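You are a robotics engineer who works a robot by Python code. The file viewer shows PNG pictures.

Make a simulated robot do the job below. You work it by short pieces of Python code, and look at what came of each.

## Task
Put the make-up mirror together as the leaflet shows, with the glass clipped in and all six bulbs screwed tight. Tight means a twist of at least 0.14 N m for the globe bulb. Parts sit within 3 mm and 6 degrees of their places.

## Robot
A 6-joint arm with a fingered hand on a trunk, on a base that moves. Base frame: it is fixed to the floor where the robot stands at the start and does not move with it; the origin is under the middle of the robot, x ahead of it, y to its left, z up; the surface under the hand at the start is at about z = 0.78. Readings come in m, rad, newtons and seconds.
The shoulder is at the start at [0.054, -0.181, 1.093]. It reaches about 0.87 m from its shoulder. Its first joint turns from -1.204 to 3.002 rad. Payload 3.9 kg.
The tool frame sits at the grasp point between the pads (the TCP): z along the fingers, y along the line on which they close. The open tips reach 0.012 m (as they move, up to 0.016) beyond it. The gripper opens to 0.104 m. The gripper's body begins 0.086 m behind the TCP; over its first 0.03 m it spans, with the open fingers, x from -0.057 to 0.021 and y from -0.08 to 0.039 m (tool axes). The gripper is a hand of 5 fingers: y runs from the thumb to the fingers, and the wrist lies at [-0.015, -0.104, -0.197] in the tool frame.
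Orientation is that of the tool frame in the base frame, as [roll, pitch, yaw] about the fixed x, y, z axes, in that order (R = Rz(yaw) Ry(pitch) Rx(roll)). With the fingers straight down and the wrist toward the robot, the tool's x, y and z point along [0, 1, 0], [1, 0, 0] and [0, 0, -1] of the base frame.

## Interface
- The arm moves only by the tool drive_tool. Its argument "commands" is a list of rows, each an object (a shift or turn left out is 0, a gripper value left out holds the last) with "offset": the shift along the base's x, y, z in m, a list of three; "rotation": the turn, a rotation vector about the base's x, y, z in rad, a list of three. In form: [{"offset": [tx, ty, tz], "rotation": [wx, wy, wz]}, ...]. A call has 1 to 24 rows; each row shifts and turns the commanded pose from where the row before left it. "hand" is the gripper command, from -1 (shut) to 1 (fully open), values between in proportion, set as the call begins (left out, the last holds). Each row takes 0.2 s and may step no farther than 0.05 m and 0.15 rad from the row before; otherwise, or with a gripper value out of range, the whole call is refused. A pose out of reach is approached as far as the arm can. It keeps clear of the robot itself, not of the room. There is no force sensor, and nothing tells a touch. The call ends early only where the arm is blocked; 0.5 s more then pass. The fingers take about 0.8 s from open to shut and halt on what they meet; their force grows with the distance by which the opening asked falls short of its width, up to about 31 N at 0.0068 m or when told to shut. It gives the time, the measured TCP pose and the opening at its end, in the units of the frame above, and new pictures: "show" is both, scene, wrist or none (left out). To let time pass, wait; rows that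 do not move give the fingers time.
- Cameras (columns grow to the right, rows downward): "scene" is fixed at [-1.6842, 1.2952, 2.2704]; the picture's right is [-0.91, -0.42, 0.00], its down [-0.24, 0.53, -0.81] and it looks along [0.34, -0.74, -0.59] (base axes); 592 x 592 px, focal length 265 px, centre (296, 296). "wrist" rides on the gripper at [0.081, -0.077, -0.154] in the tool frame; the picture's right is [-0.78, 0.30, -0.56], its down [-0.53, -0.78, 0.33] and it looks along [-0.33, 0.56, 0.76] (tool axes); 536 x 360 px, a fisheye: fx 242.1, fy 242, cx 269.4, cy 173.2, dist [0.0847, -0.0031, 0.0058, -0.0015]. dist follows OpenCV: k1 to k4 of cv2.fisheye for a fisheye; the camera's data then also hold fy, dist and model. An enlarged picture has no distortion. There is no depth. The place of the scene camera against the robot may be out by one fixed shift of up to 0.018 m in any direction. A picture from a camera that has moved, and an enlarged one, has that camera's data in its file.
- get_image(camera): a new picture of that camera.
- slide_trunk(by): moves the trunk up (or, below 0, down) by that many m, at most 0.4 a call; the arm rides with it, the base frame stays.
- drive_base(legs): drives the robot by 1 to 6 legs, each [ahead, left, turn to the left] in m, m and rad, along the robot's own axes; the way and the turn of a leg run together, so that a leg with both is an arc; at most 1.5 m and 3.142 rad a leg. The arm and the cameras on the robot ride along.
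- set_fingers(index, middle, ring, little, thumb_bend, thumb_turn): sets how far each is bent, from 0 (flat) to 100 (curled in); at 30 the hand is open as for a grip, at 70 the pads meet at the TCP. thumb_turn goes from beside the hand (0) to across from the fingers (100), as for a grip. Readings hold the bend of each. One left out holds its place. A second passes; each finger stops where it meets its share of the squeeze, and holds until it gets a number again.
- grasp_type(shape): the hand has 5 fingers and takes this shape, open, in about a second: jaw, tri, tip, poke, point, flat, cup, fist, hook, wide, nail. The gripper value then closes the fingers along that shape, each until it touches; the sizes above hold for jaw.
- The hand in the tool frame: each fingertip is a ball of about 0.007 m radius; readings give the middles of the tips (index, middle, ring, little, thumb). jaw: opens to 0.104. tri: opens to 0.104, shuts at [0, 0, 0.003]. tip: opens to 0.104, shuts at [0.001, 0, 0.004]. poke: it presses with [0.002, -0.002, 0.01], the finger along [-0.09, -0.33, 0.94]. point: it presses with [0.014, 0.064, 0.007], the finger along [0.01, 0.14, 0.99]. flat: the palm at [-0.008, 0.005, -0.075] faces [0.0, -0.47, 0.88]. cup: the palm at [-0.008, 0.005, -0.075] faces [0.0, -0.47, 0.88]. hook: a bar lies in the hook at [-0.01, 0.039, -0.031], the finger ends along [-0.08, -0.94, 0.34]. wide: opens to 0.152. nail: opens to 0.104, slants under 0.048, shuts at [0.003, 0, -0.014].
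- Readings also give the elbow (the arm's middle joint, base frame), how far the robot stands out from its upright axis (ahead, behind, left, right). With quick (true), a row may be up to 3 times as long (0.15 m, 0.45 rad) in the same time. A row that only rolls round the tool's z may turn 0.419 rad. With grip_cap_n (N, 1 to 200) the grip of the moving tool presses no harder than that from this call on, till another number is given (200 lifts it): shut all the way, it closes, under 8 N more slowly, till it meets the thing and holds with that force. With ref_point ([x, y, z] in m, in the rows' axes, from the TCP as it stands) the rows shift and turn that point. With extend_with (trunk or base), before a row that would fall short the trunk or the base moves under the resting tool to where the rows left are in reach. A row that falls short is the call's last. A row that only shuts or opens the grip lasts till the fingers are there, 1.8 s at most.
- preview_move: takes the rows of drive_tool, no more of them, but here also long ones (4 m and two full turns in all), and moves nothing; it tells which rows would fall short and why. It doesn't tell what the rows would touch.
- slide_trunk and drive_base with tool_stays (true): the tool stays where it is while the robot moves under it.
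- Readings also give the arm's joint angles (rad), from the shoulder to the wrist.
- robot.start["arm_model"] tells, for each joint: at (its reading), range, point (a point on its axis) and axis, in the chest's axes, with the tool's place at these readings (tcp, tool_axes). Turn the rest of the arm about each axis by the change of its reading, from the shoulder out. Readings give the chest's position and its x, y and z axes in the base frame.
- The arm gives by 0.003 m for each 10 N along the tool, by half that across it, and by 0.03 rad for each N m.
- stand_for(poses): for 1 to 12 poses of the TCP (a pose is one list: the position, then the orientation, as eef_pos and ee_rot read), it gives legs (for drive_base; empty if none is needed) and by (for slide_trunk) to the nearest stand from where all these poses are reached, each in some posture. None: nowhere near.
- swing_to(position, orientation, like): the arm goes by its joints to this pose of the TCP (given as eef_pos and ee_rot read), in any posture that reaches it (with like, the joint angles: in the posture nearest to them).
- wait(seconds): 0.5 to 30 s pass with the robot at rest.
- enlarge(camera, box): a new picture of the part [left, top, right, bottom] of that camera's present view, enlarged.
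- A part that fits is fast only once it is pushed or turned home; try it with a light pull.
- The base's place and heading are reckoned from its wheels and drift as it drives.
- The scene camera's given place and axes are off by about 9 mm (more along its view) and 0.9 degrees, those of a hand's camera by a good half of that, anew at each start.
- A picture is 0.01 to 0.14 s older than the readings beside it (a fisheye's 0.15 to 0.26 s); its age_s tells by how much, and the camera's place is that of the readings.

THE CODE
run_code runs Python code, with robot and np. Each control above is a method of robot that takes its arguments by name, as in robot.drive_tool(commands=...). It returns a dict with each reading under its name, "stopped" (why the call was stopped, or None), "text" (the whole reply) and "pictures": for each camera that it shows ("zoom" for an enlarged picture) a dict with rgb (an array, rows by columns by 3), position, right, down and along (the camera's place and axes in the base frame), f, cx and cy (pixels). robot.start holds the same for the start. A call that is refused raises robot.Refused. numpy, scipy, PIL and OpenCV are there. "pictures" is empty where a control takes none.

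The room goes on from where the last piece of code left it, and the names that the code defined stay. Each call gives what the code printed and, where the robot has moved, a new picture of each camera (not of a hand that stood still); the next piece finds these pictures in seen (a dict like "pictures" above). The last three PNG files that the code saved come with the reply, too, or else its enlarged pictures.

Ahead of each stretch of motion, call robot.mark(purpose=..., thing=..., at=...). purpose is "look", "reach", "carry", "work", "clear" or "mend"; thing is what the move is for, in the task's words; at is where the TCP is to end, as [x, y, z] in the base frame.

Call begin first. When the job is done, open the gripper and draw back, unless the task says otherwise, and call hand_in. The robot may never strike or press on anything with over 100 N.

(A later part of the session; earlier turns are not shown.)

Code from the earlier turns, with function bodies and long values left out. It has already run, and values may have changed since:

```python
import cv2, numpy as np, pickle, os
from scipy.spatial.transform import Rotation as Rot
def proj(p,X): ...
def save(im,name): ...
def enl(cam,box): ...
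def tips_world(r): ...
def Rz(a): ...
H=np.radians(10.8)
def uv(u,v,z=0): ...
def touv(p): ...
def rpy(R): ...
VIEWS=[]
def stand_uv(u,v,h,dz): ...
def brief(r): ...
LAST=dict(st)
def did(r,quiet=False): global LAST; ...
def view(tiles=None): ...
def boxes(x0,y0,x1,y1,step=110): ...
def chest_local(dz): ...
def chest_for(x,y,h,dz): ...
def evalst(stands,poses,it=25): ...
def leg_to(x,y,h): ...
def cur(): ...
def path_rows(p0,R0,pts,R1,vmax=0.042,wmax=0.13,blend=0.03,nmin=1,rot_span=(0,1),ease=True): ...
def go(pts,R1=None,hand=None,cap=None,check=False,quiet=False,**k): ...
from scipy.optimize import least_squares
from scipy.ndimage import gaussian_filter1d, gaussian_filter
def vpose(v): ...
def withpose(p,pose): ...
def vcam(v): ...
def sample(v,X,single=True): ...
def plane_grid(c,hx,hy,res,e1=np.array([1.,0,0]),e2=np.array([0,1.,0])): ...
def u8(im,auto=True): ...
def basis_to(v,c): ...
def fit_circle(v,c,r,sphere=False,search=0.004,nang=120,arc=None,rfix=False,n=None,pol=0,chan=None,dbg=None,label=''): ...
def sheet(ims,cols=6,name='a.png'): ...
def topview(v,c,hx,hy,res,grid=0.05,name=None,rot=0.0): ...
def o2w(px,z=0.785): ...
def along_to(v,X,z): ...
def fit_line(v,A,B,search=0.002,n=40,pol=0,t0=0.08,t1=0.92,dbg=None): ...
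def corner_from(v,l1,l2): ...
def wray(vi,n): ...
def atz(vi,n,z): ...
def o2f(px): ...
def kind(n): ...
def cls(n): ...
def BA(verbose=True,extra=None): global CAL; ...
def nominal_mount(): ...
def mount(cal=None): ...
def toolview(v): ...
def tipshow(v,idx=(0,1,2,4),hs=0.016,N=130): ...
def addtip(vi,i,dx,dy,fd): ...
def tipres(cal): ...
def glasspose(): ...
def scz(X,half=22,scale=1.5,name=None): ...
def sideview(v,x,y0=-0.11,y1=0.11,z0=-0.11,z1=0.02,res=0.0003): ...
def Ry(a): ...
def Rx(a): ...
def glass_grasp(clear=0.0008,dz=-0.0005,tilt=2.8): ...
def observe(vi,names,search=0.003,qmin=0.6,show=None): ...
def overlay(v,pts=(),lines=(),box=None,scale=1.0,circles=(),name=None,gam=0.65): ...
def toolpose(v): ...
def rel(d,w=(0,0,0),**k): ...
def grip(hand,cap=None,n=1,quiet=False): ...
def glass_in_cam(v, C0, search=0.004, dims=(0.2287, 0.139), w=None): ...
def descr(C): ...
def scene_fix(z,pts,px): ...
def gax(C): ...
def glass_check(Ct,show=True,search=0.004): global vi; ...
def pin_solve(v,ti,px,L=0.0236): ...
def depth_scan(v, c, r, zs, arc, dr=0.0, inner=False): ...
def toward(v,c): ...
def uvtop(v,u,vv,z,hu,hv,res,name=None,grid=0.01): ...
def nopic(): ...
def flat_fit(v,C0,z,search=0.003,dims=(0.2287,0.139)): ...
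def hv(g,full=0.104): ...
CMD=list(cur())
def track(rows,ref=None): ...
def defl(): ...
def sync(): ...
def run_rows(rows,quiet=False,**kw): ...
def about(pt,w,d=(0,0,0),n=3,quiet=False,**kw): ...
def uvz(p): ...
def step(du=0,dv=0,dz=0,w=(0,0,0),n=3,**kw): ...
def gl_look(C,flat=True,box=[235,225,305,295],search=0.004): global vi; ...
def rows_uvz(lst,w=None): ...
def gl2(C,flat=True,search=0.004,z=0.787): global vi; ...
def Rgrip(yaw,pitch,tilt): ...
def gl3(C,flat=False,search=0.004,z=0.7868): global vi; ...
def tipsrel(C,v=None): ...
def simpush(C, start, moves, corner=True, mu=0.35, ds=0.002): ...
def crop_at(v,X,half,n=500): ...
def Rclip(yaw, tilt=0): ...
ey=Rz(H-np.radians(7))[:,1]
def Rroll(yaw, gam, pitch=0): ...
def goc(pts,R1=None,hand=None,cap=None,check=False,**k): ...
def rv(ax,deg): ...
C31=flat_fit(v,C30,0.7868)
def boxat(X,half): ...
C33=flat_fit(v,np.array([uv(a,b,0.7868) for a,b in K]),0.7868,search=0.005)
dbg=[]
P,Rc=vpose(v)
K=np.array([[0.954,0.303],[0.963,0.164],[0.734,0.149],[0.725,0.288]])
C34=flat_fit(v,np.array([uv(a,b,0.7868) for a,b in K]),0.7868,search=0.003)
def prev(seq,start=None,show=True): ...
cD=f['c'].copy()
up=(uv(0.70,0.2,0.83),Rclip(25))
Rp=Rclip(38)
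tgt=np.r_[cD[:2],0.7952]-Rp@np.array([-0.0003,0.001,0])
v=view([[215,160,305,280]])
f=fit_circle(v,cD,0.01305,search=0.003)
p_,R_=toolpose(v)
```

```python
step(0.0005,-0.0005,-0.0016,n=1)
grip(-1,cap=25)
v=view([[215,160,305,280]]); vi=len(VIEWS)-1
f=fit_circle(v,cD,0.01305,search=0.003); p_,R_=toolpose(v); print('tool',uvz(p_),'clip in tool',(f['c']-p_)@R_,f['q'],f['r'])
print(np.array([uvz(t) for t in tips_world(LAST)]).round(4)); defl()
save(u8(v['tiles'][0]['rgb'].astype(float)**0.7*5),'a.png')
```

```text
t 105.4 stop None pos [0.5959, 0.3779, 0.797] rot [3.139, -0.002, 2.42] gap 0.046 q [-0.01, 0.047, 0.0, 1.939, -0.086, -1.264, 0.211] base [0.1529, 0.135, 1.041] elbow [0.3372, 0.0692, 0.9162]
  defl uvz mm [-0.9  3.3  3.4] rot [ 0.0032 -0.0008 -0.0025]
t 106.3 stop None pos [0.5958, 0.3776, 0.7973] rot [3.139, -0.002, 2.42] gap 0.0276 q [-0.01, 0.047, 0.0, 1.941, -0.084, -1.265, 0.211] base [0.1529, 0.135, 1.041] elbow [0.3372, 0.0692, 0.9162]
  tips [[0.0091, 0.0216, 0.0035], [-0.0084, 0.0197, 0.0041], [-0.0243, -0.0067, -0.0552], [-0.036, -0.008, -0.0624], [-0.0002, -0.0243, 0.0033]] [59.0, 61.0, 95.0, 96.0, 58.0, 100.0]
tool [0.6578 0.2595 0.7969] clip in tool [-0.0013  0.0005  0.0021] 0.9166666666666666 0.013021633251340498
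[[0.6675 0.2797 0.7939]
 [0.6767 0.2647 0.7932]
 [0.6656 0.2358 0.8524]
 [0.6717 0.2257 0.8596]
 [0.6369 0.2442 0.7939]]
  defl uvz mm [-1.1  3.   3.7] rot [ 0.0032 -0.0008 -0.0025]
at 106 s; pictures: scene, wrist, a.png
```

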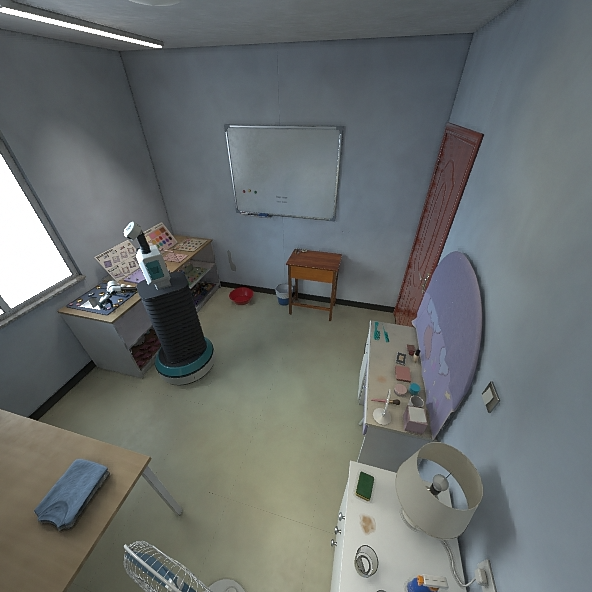

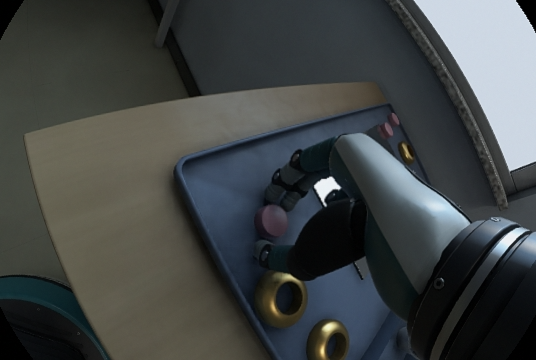

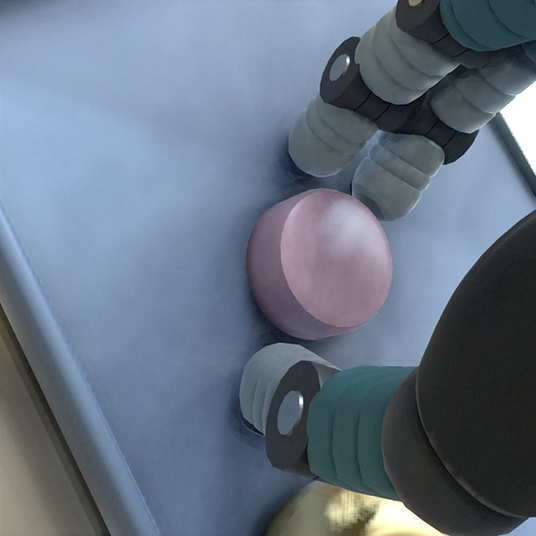

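```python
did(robot.wait(seconds=0.5)); print(LAST['fingertips'],LAST['bend'])
v=view([[215,160,305,280],[240,230,290,280],[250,165,300,215]]); vi=len(VIEWS)-1
f=fit_circle(v,cD,0.01305,search=0.003); p_,R_=toolpose(v); print('tool',uvz(p_),'clip in tool',(f['c']-p_)@R_,f['q'],f['r'])
defl()
z=scz(cD,half=7)
sheet([u8(t['rgb'].astype(float)**0.7*5) for t in v['tiles']]+[u8(z['rgb'].astype(float)**0.8*3)],cols=2)
```

```text
t 106.8 stop None pos [0.5968, 0.38, 0.7962] rot [3.139, -0.003, 2.42] gap 0.0179 q [-0.01, 0.047, 0.0, 1.941, -0.084, -1.264, 0.213] base [0.1529, 0.135, 1.041] elbow [0.3372, 0.0692, 0.9162]
[[0.0089, 0.0136, 0.0051], [-0.0078, 0.0163, 0.0037], [-0.0243, -0.0067, -0.0552], [-0.036, -0.008, -0.0624], [-0.0005, -0.0211, 0.0039]] [63.0, 64.0, 95.0, 96.0, 61.0, 100.0]
tool [0.6586 0.2601 0.7973] clip in tool [-0.0007 -0.0028  0.0025] 0.7416666666666667 0.013042455410429947
  defl uvz mm [0.4 5.1 2.6] rot [ 0.004  -0.0002 -0.0025]
at 107 s; pictures: scene, wrist, a.png
```

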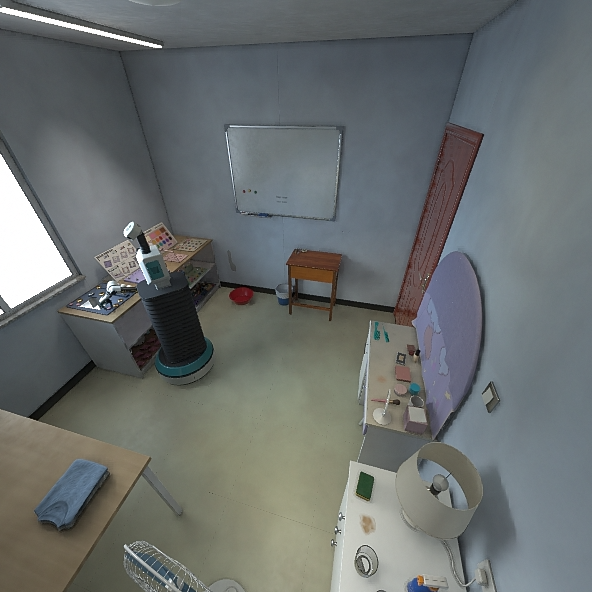

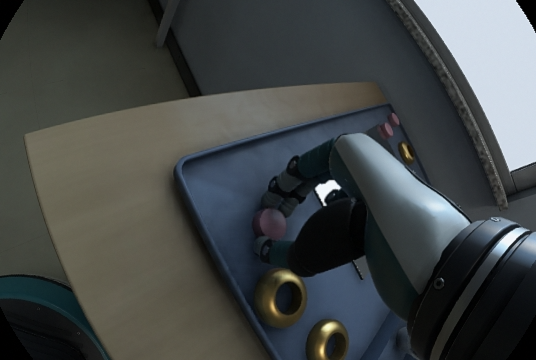

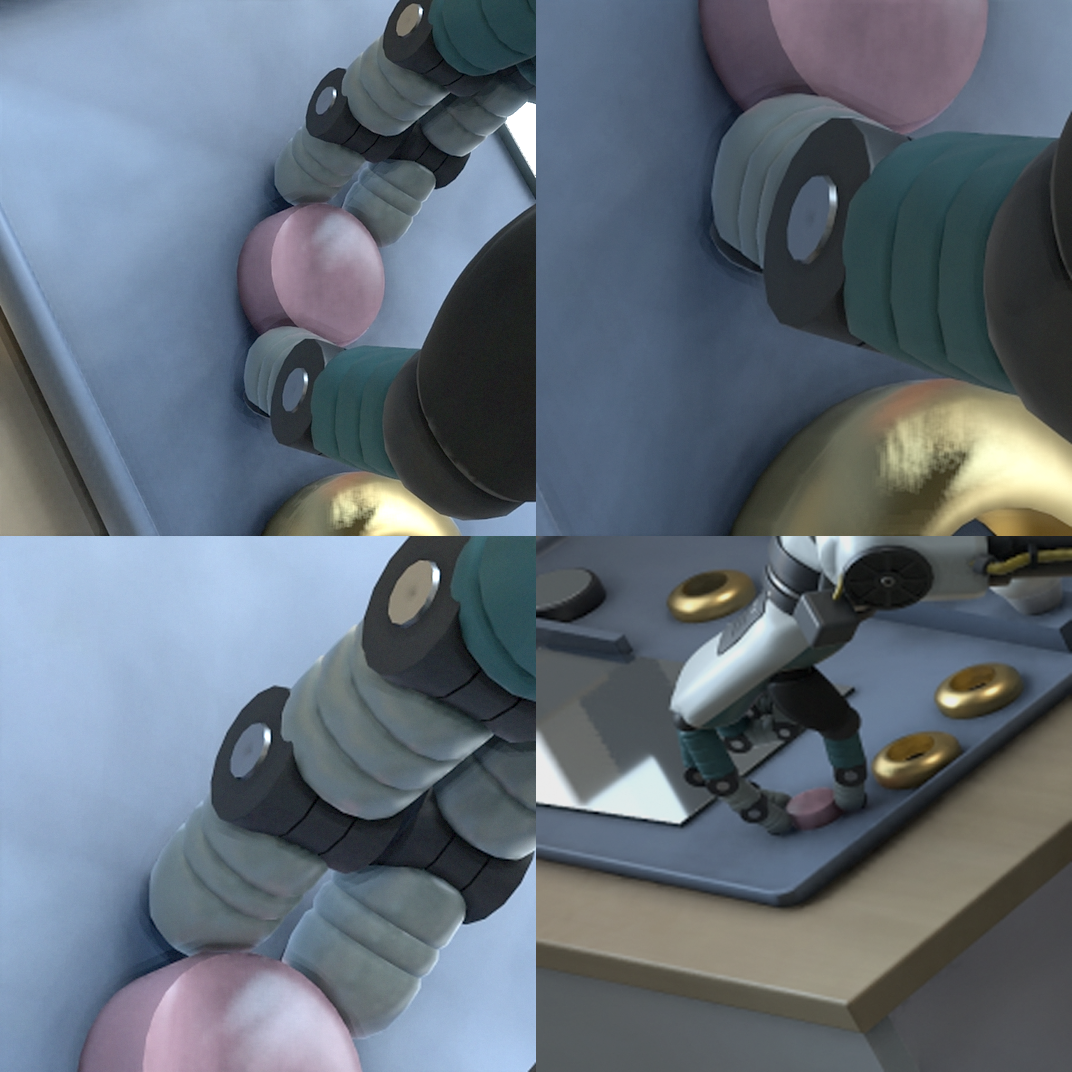

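```python
Cu=np.array([uvz(x)[:2] for x in C34])
for mv in([(0,0.04)],[(-0.008,0.04)],[(-0.016,0.04)]):
    o=simpush(Cu,(0.741,0.143),mv,True); t,K=o[-1]; print(mv,'%.1f'%t,K.round(4).tolist())
clipT=np.array([-0.0005,-0.002,0.0025])   # clip top centre in tool frame
ZF=0.7827
def clip_pose(u,v,h,yaw,pitch):
    # tool pose with the lowest rim point of the held clip h above the tray floor; pitch>0 = front (index side) down
    R=Rclip(yaw)@Ry(np.radians(-pitch)); cb=clipT+[0,0,0.0121]
    c=uv(u,v,ZF+h+0.013*abs(np.sin(np.radians(pitch)))); return c-R@cb,R
pS,RS_=clip_pose(0.7415,0.131,0.001,2,10); print(uvz(pS),(Rz(-H)@RS_).round(2))
sync(); CMD[0]=CMD[0]-uv(-0.0005,0.003,0.003)
p0=CMD[0]
pts=[p0+uv(0.004,-0.002,0.024),pS+uv(-0.01,0.012,0.022),pS+[0,0,0.002]]
rows=path_rows(*CMD,pts,RS_,vmax=0.03); t=robot.preview_move(commands=rows)['text']; print(len(rows),t)
```

```text
[(0, 0.04)] -5.5 [[0.9731, 0.3065], [0.9598, 0.1682], [0.7321, 0.1902], [0.7455, 0.3285]]
[(-0.008, 0.04)] -5.0 [[0.9653, 0.3087], [0.9533, 0.1702], [0.7255, 0.19], [0.7375, 0.3285]]
[(-0.016, 0.04)] -5.3 [[0.9581, 0.3075], [0.9453, 0.1691], [0.7176, 0.19], [0.7303, 0.3284]]
[0.7434 0.1341 0.8002] [[-0.03  1.    0.01]
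 [ 0.98  0.03 -0.17]
 [-0.17  0.   -0.98]]
8 every row is in reach
fingertips at the last pose, as now bent (base frame): [[0.716, 0.282, 0.796], [0.722, 0.267, 0.8], [0.701, 0.256, 0.861], [0.702, 0.246, 0.87], [0.683, 0.266, 0.799]]
at 107 s; pictures: scene, wrist
```

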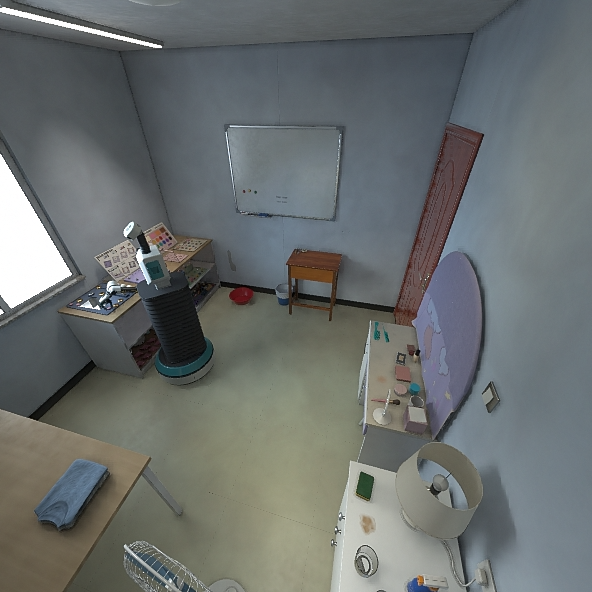

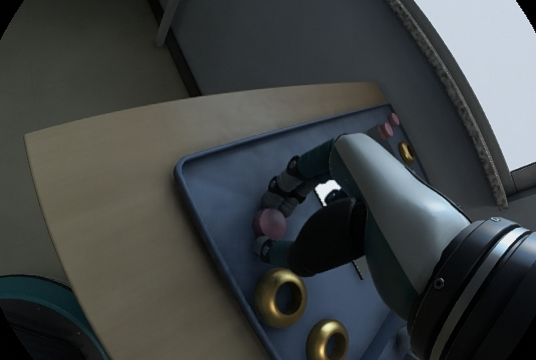

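```python
robot.mark(purpose='mend',thing='glass (lift its edge with the clip)',at=[float(x) for x in pS])
run_rows(rows); defl(); print(LAST['fingertips'])
v=view([[215,160,305,280],[130,60,270,200],[240,110,340,210]]); vi=len(VIEWS)-1
p_,R_=toolpose(v); print('tool',uvz(p_))
def clipfit(v,show=None):
    p_,R_=toolpose(v); f=fit_circle(v,p_+R_@clipT,0.01305,search=0.003,n=-R_[:,2],dbg=show)
    print('clip in tool',((f['c']-p_)@R_*1000).round(2),'q %.2f r %.2f'%(f['q'],f['r']*1000),'uvz',uvz(f['c']).round(4)); return f
f=clipfit(v)
save(u8(v['tiles'][0]['rgb'].astype(float)**0.7*5),'a.png')
```

```text
t 109.6 stop None pos [0.7046, 0.2726, 0.801] rot [-3.136, 0.182, 1.8] gap 0.0159 q [0.014, 0.291, 0.0, 1.81, -0.293, -1.475, 0.787] base [0.1529, 0.135, 1.041] elbow [0.4156, 0.0314, 0.9331]
  defl uvz mm [-0.2  1.6 -1.2] rot [-0.0077  0.0052  0.0048]
[[0.0092, 0.0123, 0.0047], [-0.0085, 0.0137, 0.004], [-0.0246, -0.0049, -0.066], [-0.0364, -0.0044, -0.072], [0.0001, -0.0179, 0.0025]]
tool [0.7446 0.1331 0.8026]
clip in tool [-2.89 -0.06  2.5 ] q 0.44 r 12.69 uvz [0.7447 0.1298 0.8007]
at 110 s; pictures: scene, wrist, a.png
```

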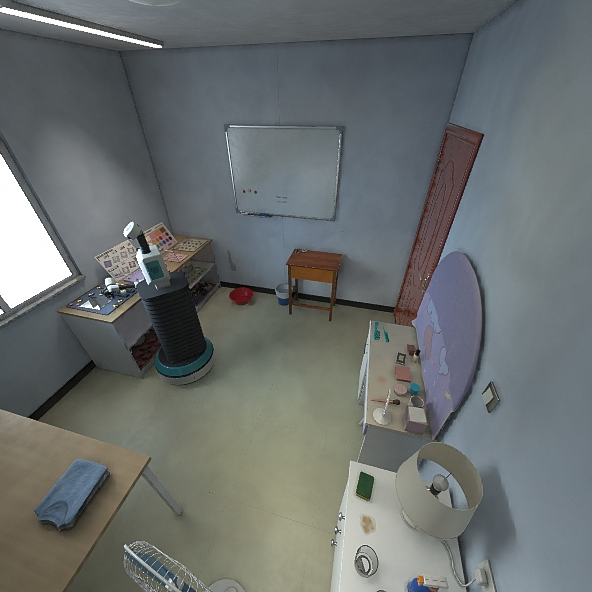

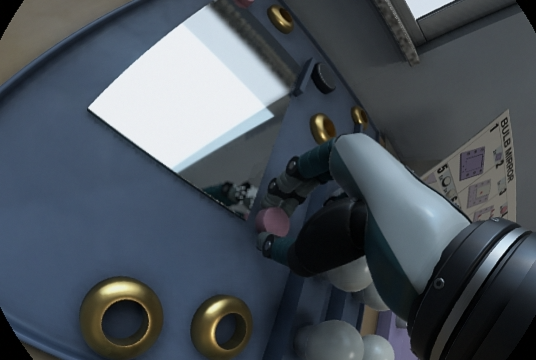

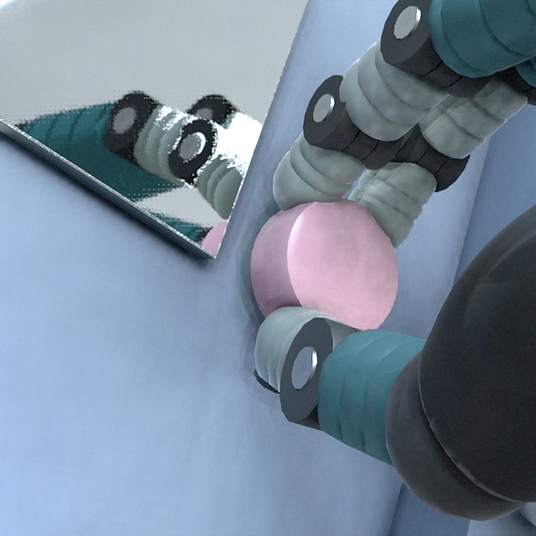

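```python
from scipy.ndimage import map_coordinates
def cylfit(v,c0,n0,r=0.01305,h=0.0121,box=None,name=None,arcs=None,search=0.0012,iters=3,zprior=0.004):
    # fits top circle (all round, where seen) and the near arc of the bottom circle; returns centre of top, axis (up)
    P,Rc=vpose(v); c=np.array(c0,float); n=np.array(n0,float); pts=[]
    for it in range(iters):
        e1=(P-c)-n*(n@(P-c)); e1/=np.linalg.norm(e1); e2=np.cross(n,e1); pts=[]; sr=search*(1 if it==0 else 0.5)
        for dz,A in((0,np.linspace(-np.pi,np.pi,90)),(h,np.linspace(-1.15,1.15,40))):
            D=np.cos(A)[:,None]*e1+np.sin(A)[:,None]*e2; rs=np.arange(r-sr-0.0005,r+sr+0.0005,0.00005)
            X=c-n*dz+D[:,None]*rs[None,:,None]; im=np.sqrt(np.maximum(sample(v,X),0))*16
            red=im[...,0]-im[...,1]*0.5-im[...,2]*0.5
            g=np.linalg.norm(gaussian_filter1d(im,3,axis=1,order=1),axis=2)+2*np.abs(gaussian_filter1d(red,3,axis=1,order=1))
            for k in range(len(A)):
                j=10+g[k,10:-10].argmax()
                if 10<j<len(rs)-11 and g[k,j]>0.25 and red[k,max(0,j-12)]>6: d=X[k,j]-P; pts.append((dz,d/np.linalg.norm(d)))
        dzs=np.array([a for a,b in pts]); ds=np.array([b for a,b in pts])
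        def res(x):
            nn=n+x[3]*e1+x[4]*e2; nn/=np.linalg.norm(nn); cc=c+x[:3]-dzs[:,None]*nn
            t=((cc-P)@nn)/(ds@nn); return np.r_[(np.linalg.norm(P+ds*t[:,None]-cc,axis=1)-r)/0.0001,(c+x[:3]-c0)/zprior]
        s=least_squares(res,np.zeros(5),loss='cauchy',x_scale=[.001]*3+[.05]*2); c=c+s.x[:3]; n=n+s.x[3]*e1+s.x[4]*e2; n/=np.linalg.norm(n)
    q=(np.abs(s.fun[:-3])<1.5).mean()
    if name:
        z=withpose(v['tiles'][-1],vpose(v)); im=cv2.resize(u8(z['rgb'].astype(float)**0.7*5),None,fx=1.6,fy=1.6,interpolation=cv2.INTER_CUBIC)
        A=np.linspace(0,2*np.pi,80); D=np.cos(A)[:,None]*e1+np.sin(A)[:,None]*e2; e1=e1-n*(n@e1); e1/=np.linalg.norm(e1); e2=np.cross(n,e1); D=np.cos(A)[:,None]*e1+np.sin(A)[:,None]*e2
        for dz in(0,h): cv2.polylines(im,[np.round((proj(z,c-n*dz+D*r)*1.6-0.5)*16).astype(np.int32)],False,(255,0,0),1,cv2.LINE_AA,4)
        for d in ds: cv2.circle(im,tuple(int(a) for a in proj(z,P+d*0.2)*1.6),1,(0,255,0),-1)
        p_,R_=toolpose(v)
        for t in np.array(v['r']['fingertips'])[[0,1,4]]:
            X=p_+R_@t; cv2.circle(im,tuple(int(a) for a in proj(z,X)*1.6),int(z['f']*1.6*0.007/np.linalg.norm(X-P)),(255,255,0),1,cv2.LINE_AA)
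        save(im,name)
    return c,n,q
v['tiles'].append(enl('wrist',[238,185,308,255]))
p_,R_=toolpose(v); c,n,q=cylfit(v,p_+R_@np.array([-0.002,-0.0005,0.0025]),-R_[:,2],name='a.png',search=0.002)
print('top in tool',((c-p_)@R_*1000).round(1),'axis in tool',(n@R_).round(3),q,'world',uvz(c),np.r_[touv(n),n[2]].round(3))
v0=VIEWS[vi-1]; p0_,R0_=toolpose(v0); c0,n0,q=cylfit(v0,p0_+R0_@clipT,-R0_[:,2],search=0.002); print('before: top in tool',((c0-p0_)@R0_*1000).round(1),(n0@R0_).round(3),q,uvz(c0))
```

```text
top in tool [-1.3 -1.9 -1.1] axis in tool [-0.027  0.023 -0.999] 0.7205882352941176 world [0.7427 0.132  0.8039] [0.022 0.155 0.988]
before: top in tool [-0.5 -3.   2. ] [-0.005  0.003 -1.   ] 0.8333333333333334 [0.6565 0.2579 0.7953]
at 110 s; pictures: a.png
```

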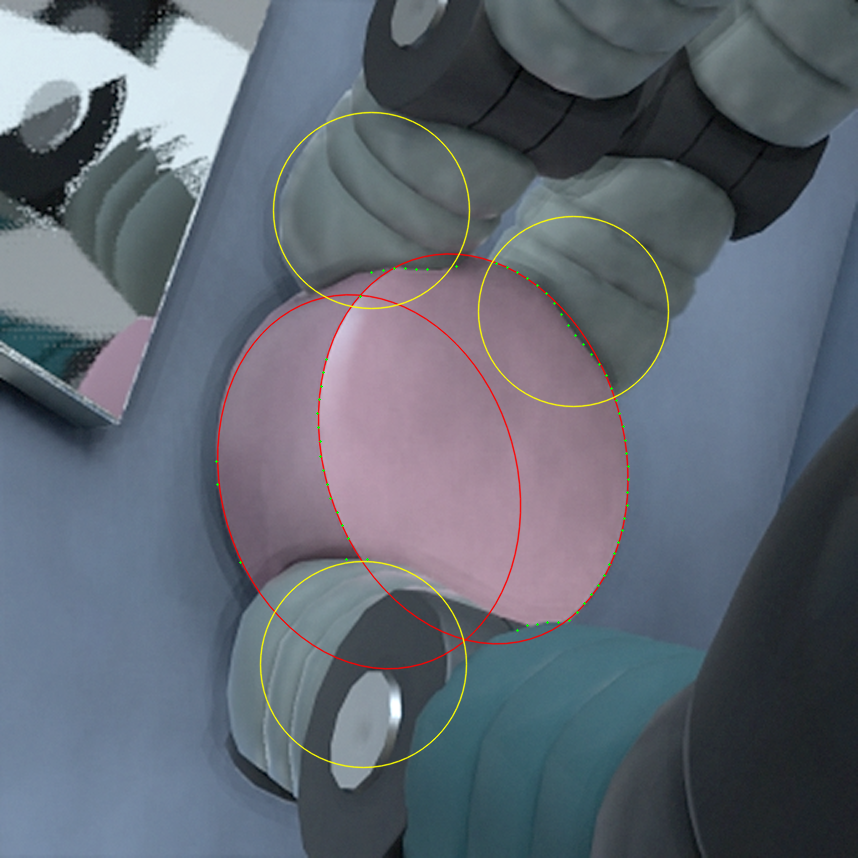

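```python
sync()
step(0,0.001,-0.006,n=2)
print(LAST['fingertips'])
v=view([[238,185,308,255]]); vi=len(VIEWS)-1
p_,R_=toolpose(v); print('tool',uvz(p_)); c,n,q=cylfit(v,p_+R_@np.array([-0.0013,-0.002,0.0]),-R_[:,2],name='a.png',search=0.002)
print('top in tool',((c-p_)@R_*1000).round(1),'axis in tool',(n@R_).round(3),q,'world',uvz(c),np.r_[touv(n),n[2]].round(3))
print(np.array([uvz(t) for t in p_+np.array(LAST['fingertips'])@R_.T])[[0,1,4]].round(4))
```

```text
t 110.5 stop None pos [0.704, 0.273, 0.7973] rot [-3.142, 0.18, 1.792] gap 0.016 q [0.016, 0.283, 0.0, 1.791, -0.307, -1.459, 0.798] base [0.1529, 0.135, 1.041] elbow [0.4083, 0.0311, 0.9304]
  defl uvz mm [-0.5 -0.5  2.3] rot [ 0.0022 -0.0058 -0.0069]
[[0.0078, 0.0116, 0.0044], [-0.0084, 0.0134, 0.0043], [-0.0252, -0.0043, -0.0663], [-0.0364, -0.0044, -0.072], [0.0001, -0.0179, 0.0025]]
tool [0.744  0.1351 0.797 ]
top in tool [-1.2 -2.2 -1.5] axis in tool [-0.037  0.021 -0.999] 0.7761194029850746 world [0.7419 0.1341 0.7986] [0.019 0.144 0.989]
[[0.7554 0.1424 0.7912]
 [0.7577 0.1265 0.7942]
 [0.7262 0.1342 0.7945]]
at 110 s; pictures: scene, wrist, a.png
```

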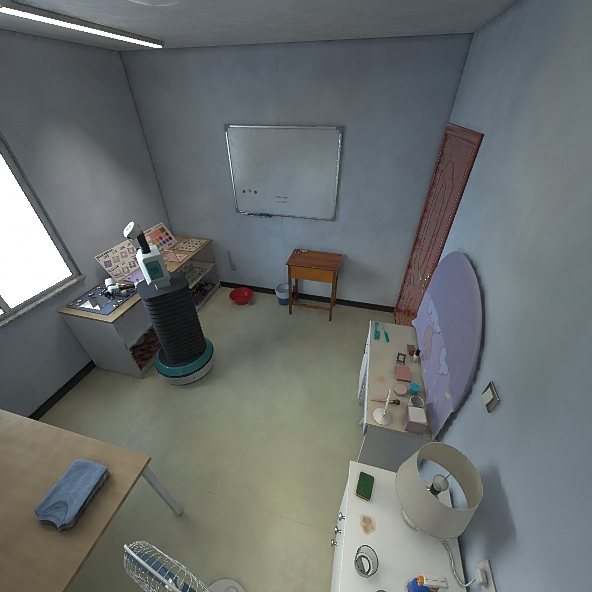

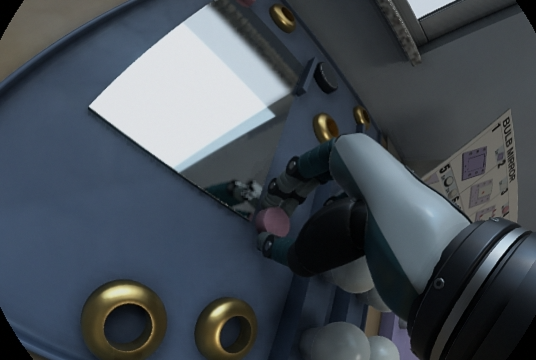

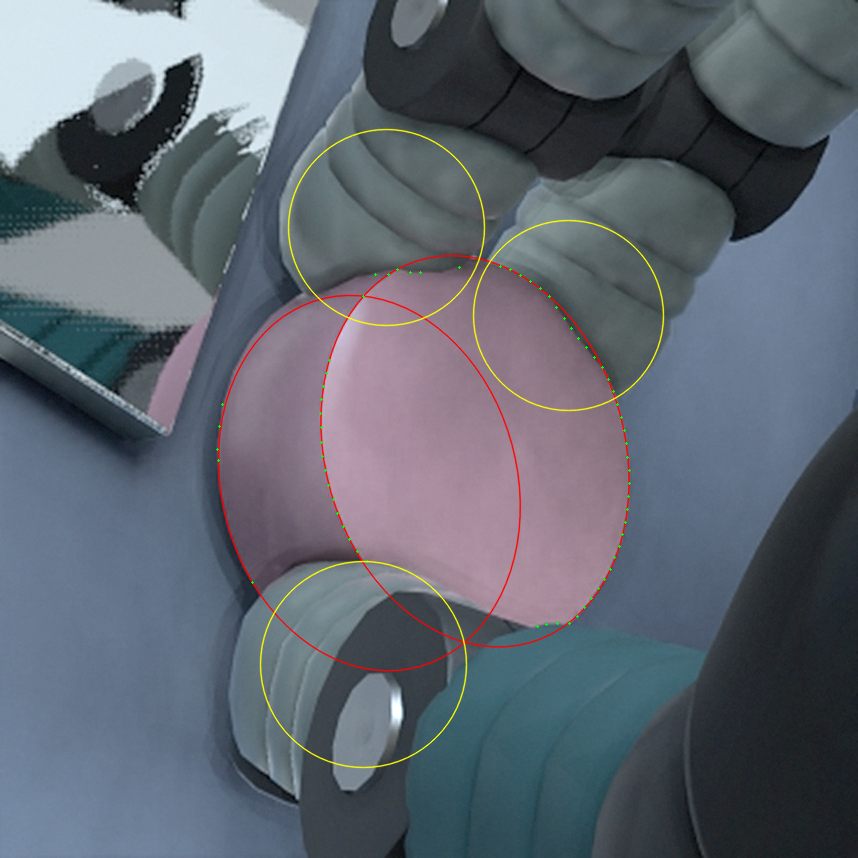

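```python
clipT=np.array([-0.0012,-0.002,-0.0013])
CMD[0]=p_.copy()+np.array([0,0,-0.0005]); CMD[1]=R_.copy()
R2=Rclip(-25); c2=uv(0.7315,0.1735,0); tgt=c2-R2@clipT; tgt[2]=0.7960
rows=path_rows(*CMD,[tgt],R2,vmax=0.008,rot_span=(0.1,1)); t=robot.preview_move(commands=rows)['text']; print(len(rows),t)
if t.startswith('every'):
    robot.mark(purpose='mend',thing='glass (push it against the rim)',at=[float(x) for x in tgt])
    run_rows(rows); defl(); print(LAST['fingertips'])
    v=view([[60,20,200,160],[160,0,300,120],[250,20,350,120],[150,110,270,230],[238,185,308,255]]); vi=len(VIEWS)-1
    p_,R_=toolpose(v); print('tool',uvz(p_)); c,n,q=cylfit(v,p_+R_@clipT,-R_[:,2],name='a.png',search=0.002)
    print('top in tool',((c-p_)@R_*1000).round(1),'axis in tool',(n@R_).round(3),q,'world',uvz(c),np.r_[touv(n),n[2]].round(3))
    uvtop(v,0.84,0.24,0.7868,0.16,0.12,0.0003,grid=0.01,name='b.png')
```

```text
7 every row is in reach
fingertips at the last pose, as now bent (base frame): [[0.701, 0.313, 0.792], [0.699, 0.296, 0.792], [0.677, 0.285, 0.862], [0.673, 0.274, 0.867], [0.67, 0.313, 0.793]]
t 112.2 stop None pos [0.6869, 0.3093, 0.7955] rot [3.141, -0.001, 1.326] gap 0.0161 q [0.133, 0.138, 0.0, 1.677, -0.48, -1.581, 1.234] base [0.1529, 0.135, 1.041] elbow [0.3876, 0.0896, 0.9254]
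  defl uvz mm [-1.1  1.4 -0.5] rot [ 0.0007 -0.001   0.003 ]
[[0.0086, 0.012, 0.0035], [-0.0084, 0.0134, 0.0043], [-0.0233, -0.0032, -0.0658], [-0.0364, -0.0044, -0.072], [0.0001, -0.0179, 0.0025]]
tool [0.7334 0.1726 0.7951]
top in tool [-2.2 -1.3 -0.8] axis in tool [-0.003  0.033 -0.999] 0.7571428571428571 world [0.7313 0.1712 0.7959] [ 0.031 -0.018  0.999]
at 112 s; pictures: scene, wrist, a.png, b.png
```

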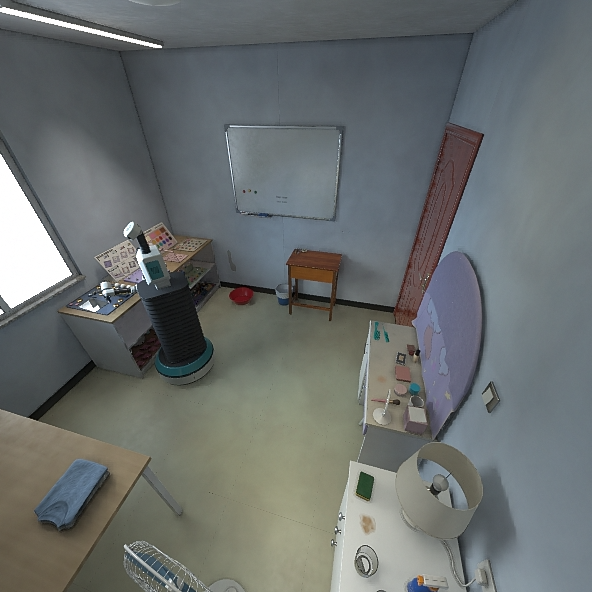

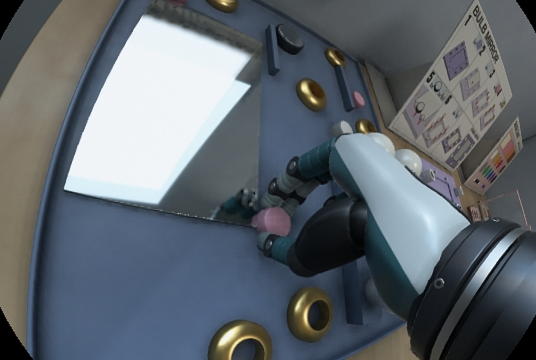

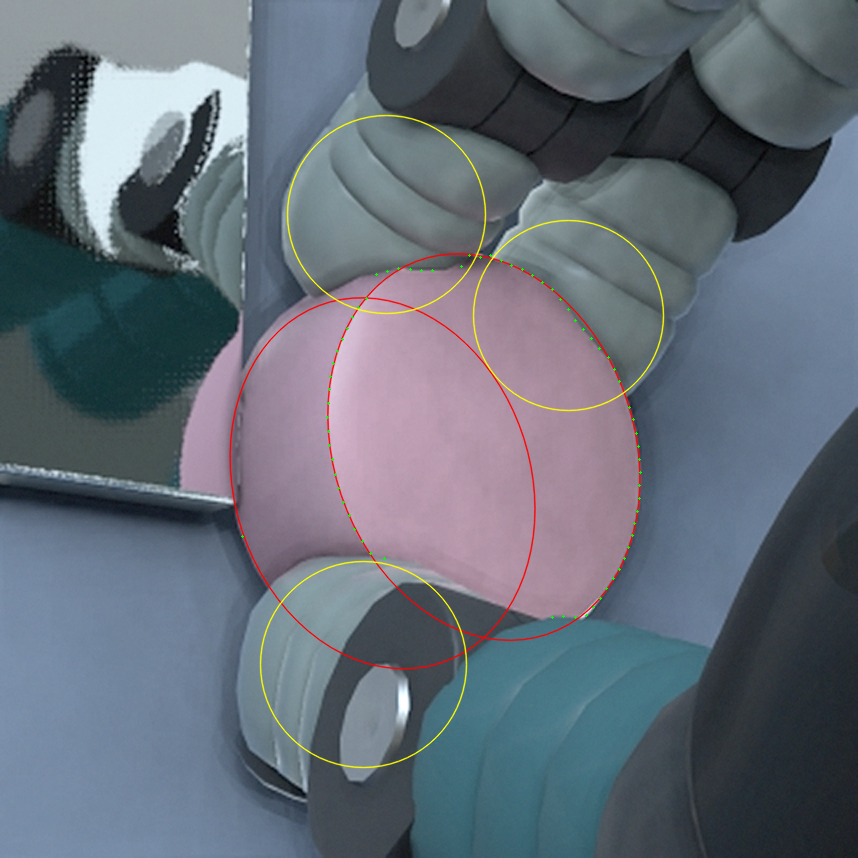

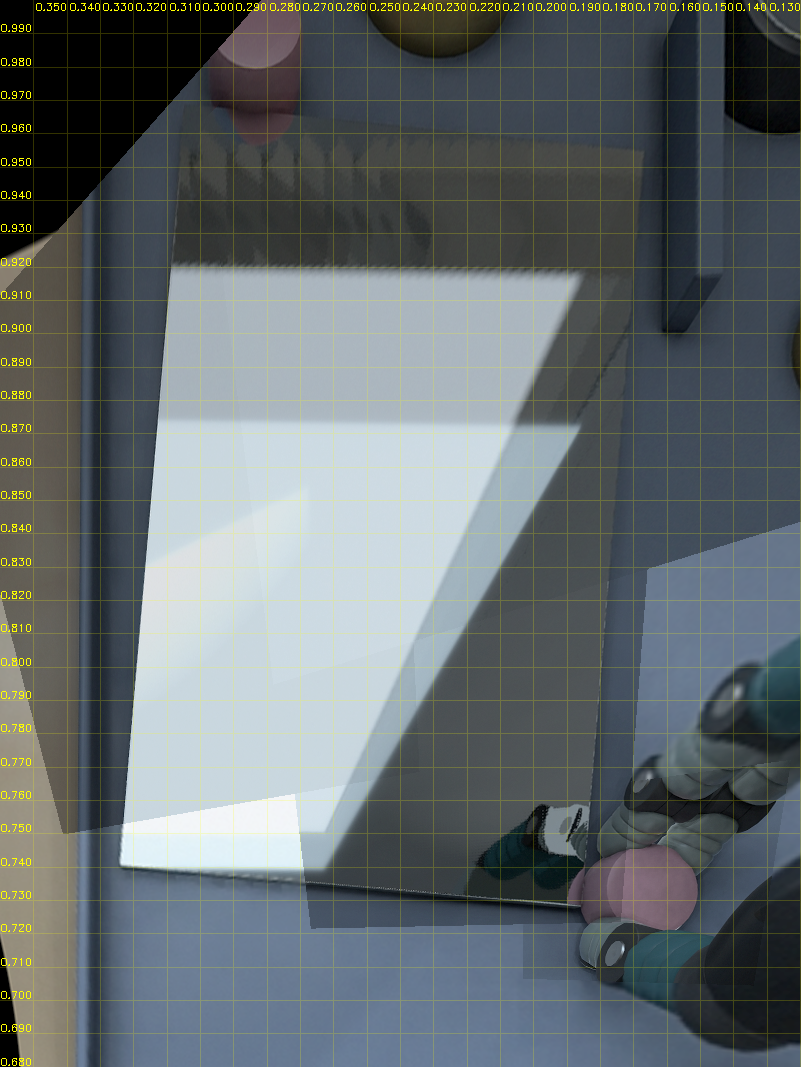

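```python
print(kind('rE'))
K=np.array([[0.968,0.305],[0.955,0.167],[0.7275,0.185],[0.740,0.324]])
C35=flat_fit(v,np.array([uv(a,b,0.7868) for a,b in K]),0.7868,search=0.003); print(np.array([uvz(x) for x in C35]).round(4))
RINGS={'rE':uv(0.654,0.131,0.7976),'rC':uv(0.903,0.095,0.7976)}
def state(C,flat=True,name='a.png'):
    global vi,clipT
    v=view([[50,20,200,170],[160,0,300,120],[250,20,350,120],[150,110,270,230],[40,130,160,250],[270,270,350,350],[238,185,308,255]]); vi=len(VIEWS)-1
    p_,R_=toolpose(v); print('tool',uvz(p_).round(4))
    try:
        c,n,q=cylfit(v,p_+R_@clipT,-R_[:,2],name=name,search=0.003); 
        print('clip top in tool',((c-p_)@R_*1000).round(1),'axis',(n@R_).round(3),'q %.2f'%q,'world',uvz(c).round(4),np.r_[touv(n),n[2]].round(3))
        if q>0.5: clipT=(c-p_)@R_
    except Exception as e: print('clip fit',e)
    for k in RINGS:
        f=fit_circle(v,RINGS[k],0.01285,search=0.004)
        if f: print(k,uvz(f['c']).round(4),round(f['q'],2),end=' | '); RINGS[k]=f['c'] if f['q']>0.5 else RINGS[k]
    print()
    C=flat_fit(v,C,0.7868,search=0.004) if flat else glass_in_cam(v,C,search=0.004); print(np.array([uvz(x) for x in C]).round(4)); descr(C)
    return C
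for k in RINGS:
    f=fit_circle(v,RINGS[k],0.01285,search=0.005); print(k,f and (uvz(f['c']).round(4),round(f['q'],2)))
    if f: RINGS[k]=f['c']
robot.mark(purpose='mend',thing='glass (push it against the rim)',at=[float(x) for x in cur()[0]+uv(0.002,0.014,0)])
step(0.002,0.014,0.0,n=4); print(LAST['fingertips'])
K=np.array([[0.968,0.306],[0.954,0.168],[0.727,0.192],[0.741,0.331]])
C36=state(np.array([uv(a,b,0.7868) for a,b in K]))
```

```text
(0.0135, False, 0.785)
edges q [0.76, 0.92, 0.96, 0.98] res [ 2.9 -2.5 -2.5  2.   1.5 -1.3  0.  -0.4]
[[0.968  0.3049 0.7867]
 [0.9562 0.1664 0.7867]
 [0.7283 0.1859 0.7867]
 [0.7402 0.3243 0.7867]]
rE (array([0.653 , 0.136 , 0.7976]), np.float64(0.31))
rC (array([0.8983, 0.0955, 0.7976]), np.float64(0.43))
t 113.5 stop None pos [0.6867, 0.3217, 0.7952] rot [3.141, 0.005, 1.326] gap 0.0148 q [0.169, 0.11, 0.0, 1.637, -0.508, -1.574, 1.229] base [0.1529, 0.1349, 1.041] elbow [0.388, 0.1035, 0.9268]
  defl uvz mm [-1.  -0.4 -0.8] rot [-0.0048  0.0016  0.003 ]
[[0.0074, 0.007, 0.0019], [-0.0095, 0.0129, 0.0028], [-0.0242, -0.0038, -0.066], [-0.0364, -0.0047, -0.0708], [0.0007, -0.0132, 0.0016]]
tool [0.7357 0.1855 0.7947]
clip top in tool [ 0.  -7.9 -3.1] axis [ 0.019 -0.43  -0.902] q 0.54 world [0.7286 0.1888 0.7978] [-0.381  0.2    0.903]
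rE [0.6542 0.1388 0.7976] 1.0 | rC [0.9003 0.099  0.7976] 0.29 | 
edges q [0.76, 0.48, 1.0, None] res [ 2.2 -2.3 -3.1  3.1  3.1 -3.2]
[[0.9677 0.3071 0.7867]
 [0.9561 0.1686 0.7867]
 [0.7282 0.1875 0.7867]
 [0.7397 0.3261 0.7867]]
c [0.7866 0.4018 0.7867] yaw 6.04 pitch 0.00 roll 0.00
at 113 s; pictures: scene, wrist, a.png
```

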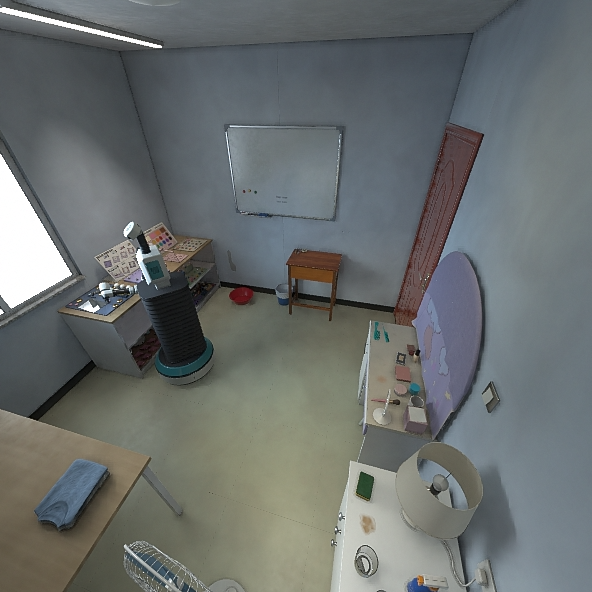

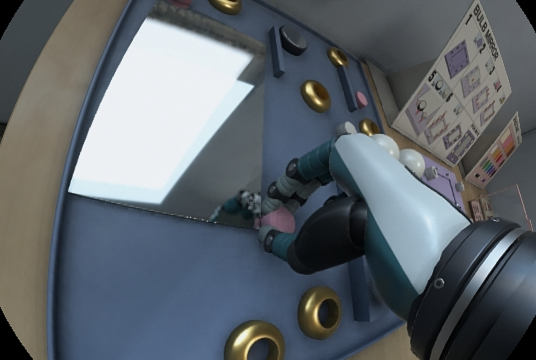

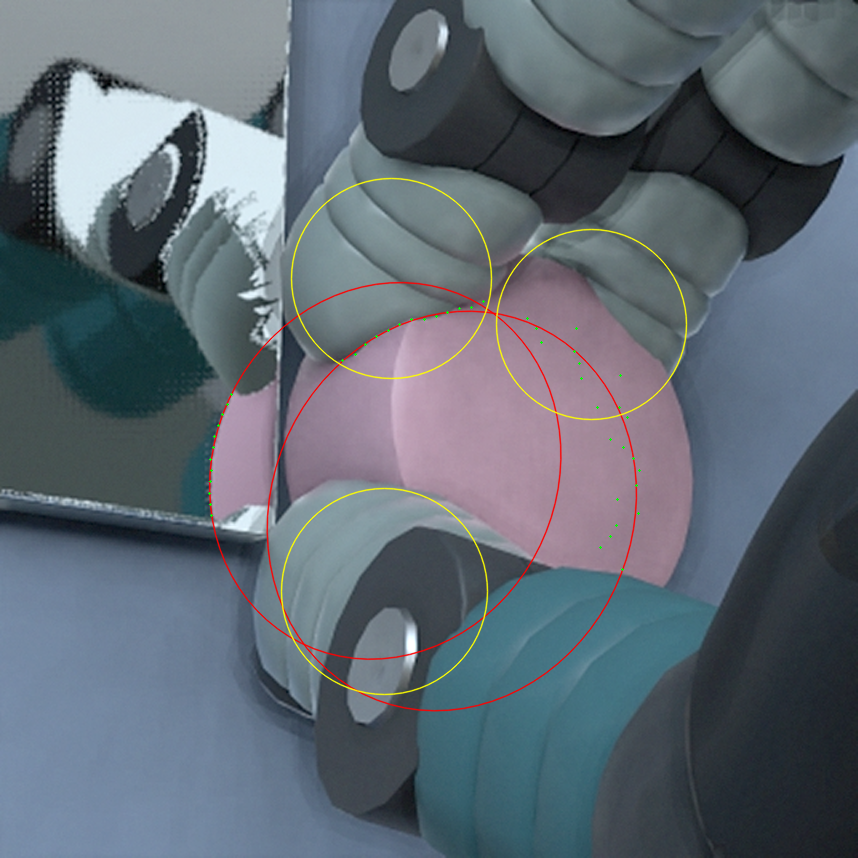

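```python
step(0,-0.005,0.0,n=2,hand=-1.0,grip_cap_n=8); print(LAST['fingertips'],LAST['finger_gap'])
clipT=np.array([-0.005,-0.0015,-0.001])
K=np.array([[0.968,0.311],[0.954,0.172],[0.727,0.196],[0.741,0.334]])
C36=state(np.array([uv(a,b,0.7868) for a,b in K]))
uvtop(VIEWS[-1],0.84,0.24,0.7868,0.16,0.12,0.0003,grid=0.01,name='b.png')
```

```text
t 114.4 stop None pos [0.6878, 0.3167, 0.7955] rot [3.14, -0.002, 1.327] gap 0.0155 q [0.155, 0.122, 0.0, 1.651, -0.497, -1.574, 1.23] base [0.1529, 0.135, 1.041] elbow [0.3888, 0.0991, 0.9253]
  defl uvz mm [-0.9 -0.5 -0.5] rot [ 0.0011 -0.0023  0.004 ]
[[0.0087, 0.0096, 0.0028], [-0.0093, 0.014, 0.0027], [-0.0242, -0.0038, -0.066], [-0.0364, -0.0047, -0.0708], [-0.0006, -0.0146, 0.0017]] 0.0155
tool [0.7349 0.181  0.7957]
clip top in tool [-5.3 -0.2 -3.1] axis [ 0.003  0.076 -0.997] q 0.71 world [0.7326 0.1763 0.7989] [ 0.073 -0.029  0.997]
rE [0.653  0.1369 0.7976] 1.0 | rC [0.9007 0.099  0.7976] 0.5 | 
edges q [0.74, 0.94, 1.0, 0.9] res [ 0.9 -0.  -1.4  0.7  0.7 -0.2  0.2 -0.8]
[[0.9681 0.3125 0.7874]
 [0.9554 0.174  0.7874]
 [0.7276 0.195  0.7874]
 [0.7404 0.3334 0.7874]]
c [0.7853 0.4081 0.7874] yaw 5.55 pitch 0.00 roll 0.00
at 114 s; pictures: scene, wrist, a.png, b.png
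```

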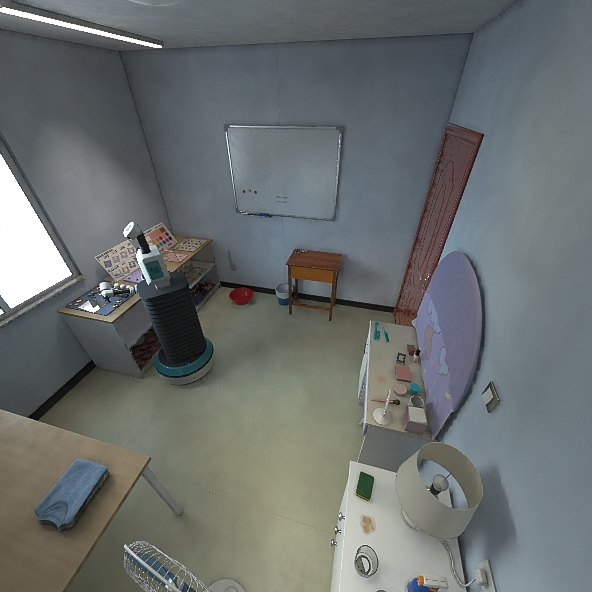

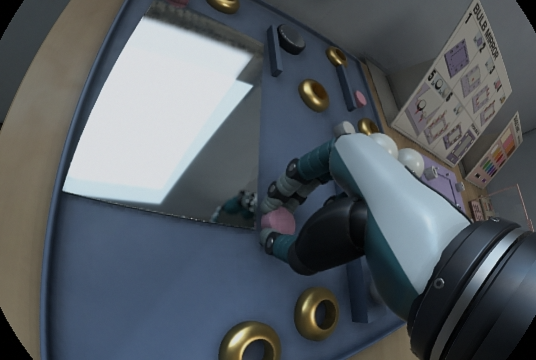

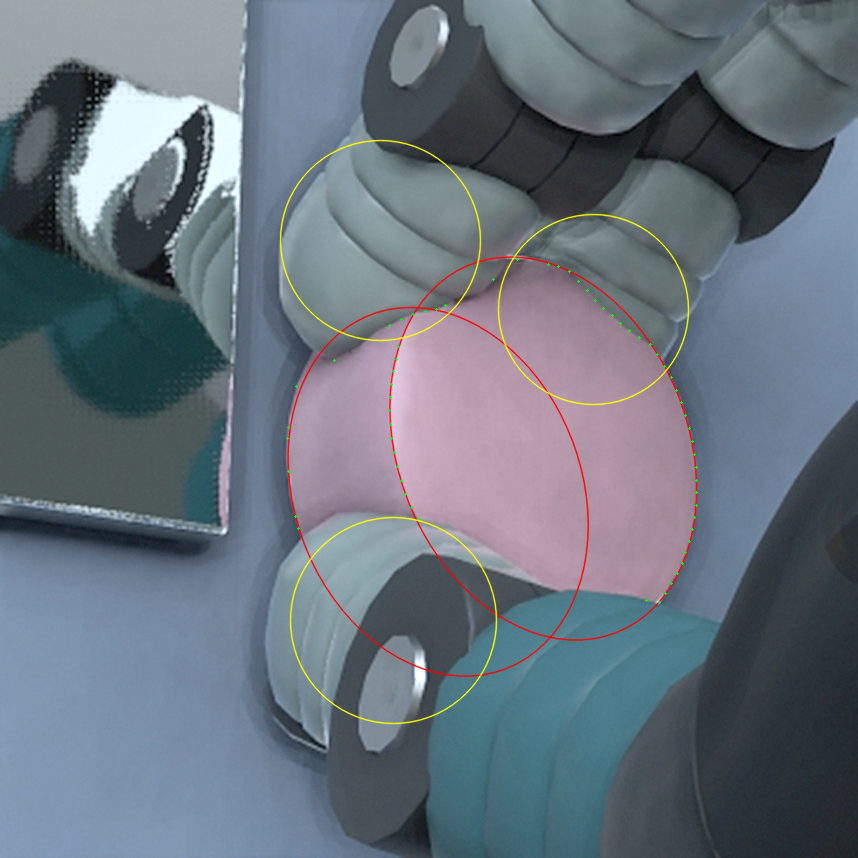

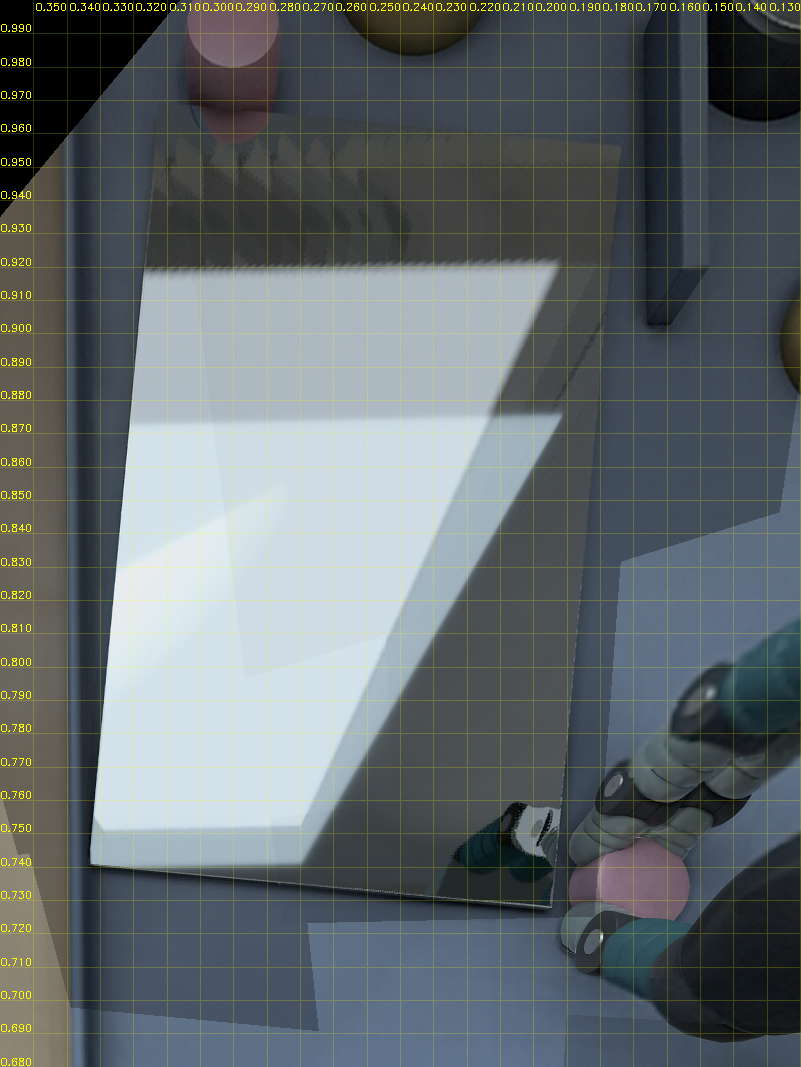

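```python
Cu=np.array([uvz(x)[:2] for x in C31])
print('seen',np.array([uvz(x)[:2] for x in C33]).round(4).tolist())
for cor in(True,False):
  for mu in(0.15,0.3,0.45,0.7,1.0):
    o=simpush(Cu,(0.822,0.3135),[(0.090,0.0012),(0.004,-0.0024),(-0.001,-0.0064)],cor,mu=mu,ds=0.003); t,K=o[-1]; print(cor,mu,'%.1f'%t,K.round(4).tolist())
r=robot.get_image(camera='wrist'); print(LAST['time'],LAST['bend'])
z=enl('wrist',[248,195,298,245]); save(cv2.resize(u8(z['rgb'].astype(float)**0.7*5),None,fx=1.6,fy=1.6,interpolation=cv2.INTER_CUBIC),'a.png')
```

```text
seen [[0.9545, 0.3007], [0.9648, 0.162], [0.7368, 0.1451], [0.7265, 0.2837]]
True 0.15 5.0 [[0.9512, 0.3027], [0.9632, 0.1642], [0.7353, 0.1445], [0.7233, 0.2829]]
True 0.3 4.5 [[0.9529, 0.3026], [0.9638, 0.164], [0.7358, 0.1461], [0.7249, 0.2847]]
True 0.45 4.1 [[0.954, 0.3024], [0.964, 0.1638], [0.7359, 0.1473], [0.7259, 0.2859]]
True 0.7 4.1 [[0.9538, 0.3024], [0.9637, 0.1637], [0.7355, 0.1474], [0.7256, 0.2861]]
True 1.0 3.9 [[0.9546, 0.3023], [0.9639, 0.1636], [0.7357, 0.1482], [0.7264, 0.2868]]
False 0.15 2.4 [[0.9535, 0.3012], [0.9592, 0.1623], [0.7307, 0.1529], [0.725, 0.2918]]
False 0.3 2.1 [[0.9543, 0.301], [0.9594, 0.1621], [0.7308, 0.1538], [0.7258, 0.2927]]
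False 0.45 1.9 [[0.9548, 0.3009], [0.9593, 0.162], [0.7307, 0.1545], [0.7262, 0.2934]]
False 0.7 1.6 [[0.9556, 0.3007], [0.9595, 0.1618], [0.7309, 0.1554], [0.727, 0.2943]]
False 1.0 -2.3 [[0.9661, 0.2976], [0.9607, 0.1587], [0.7321, 0.1677], [0.7376, 0.3066]]
114.4 [69.0, 65.0, 100.0, 100.0, 62.0, 100.0]
at 114 s; pictures: a.png
```

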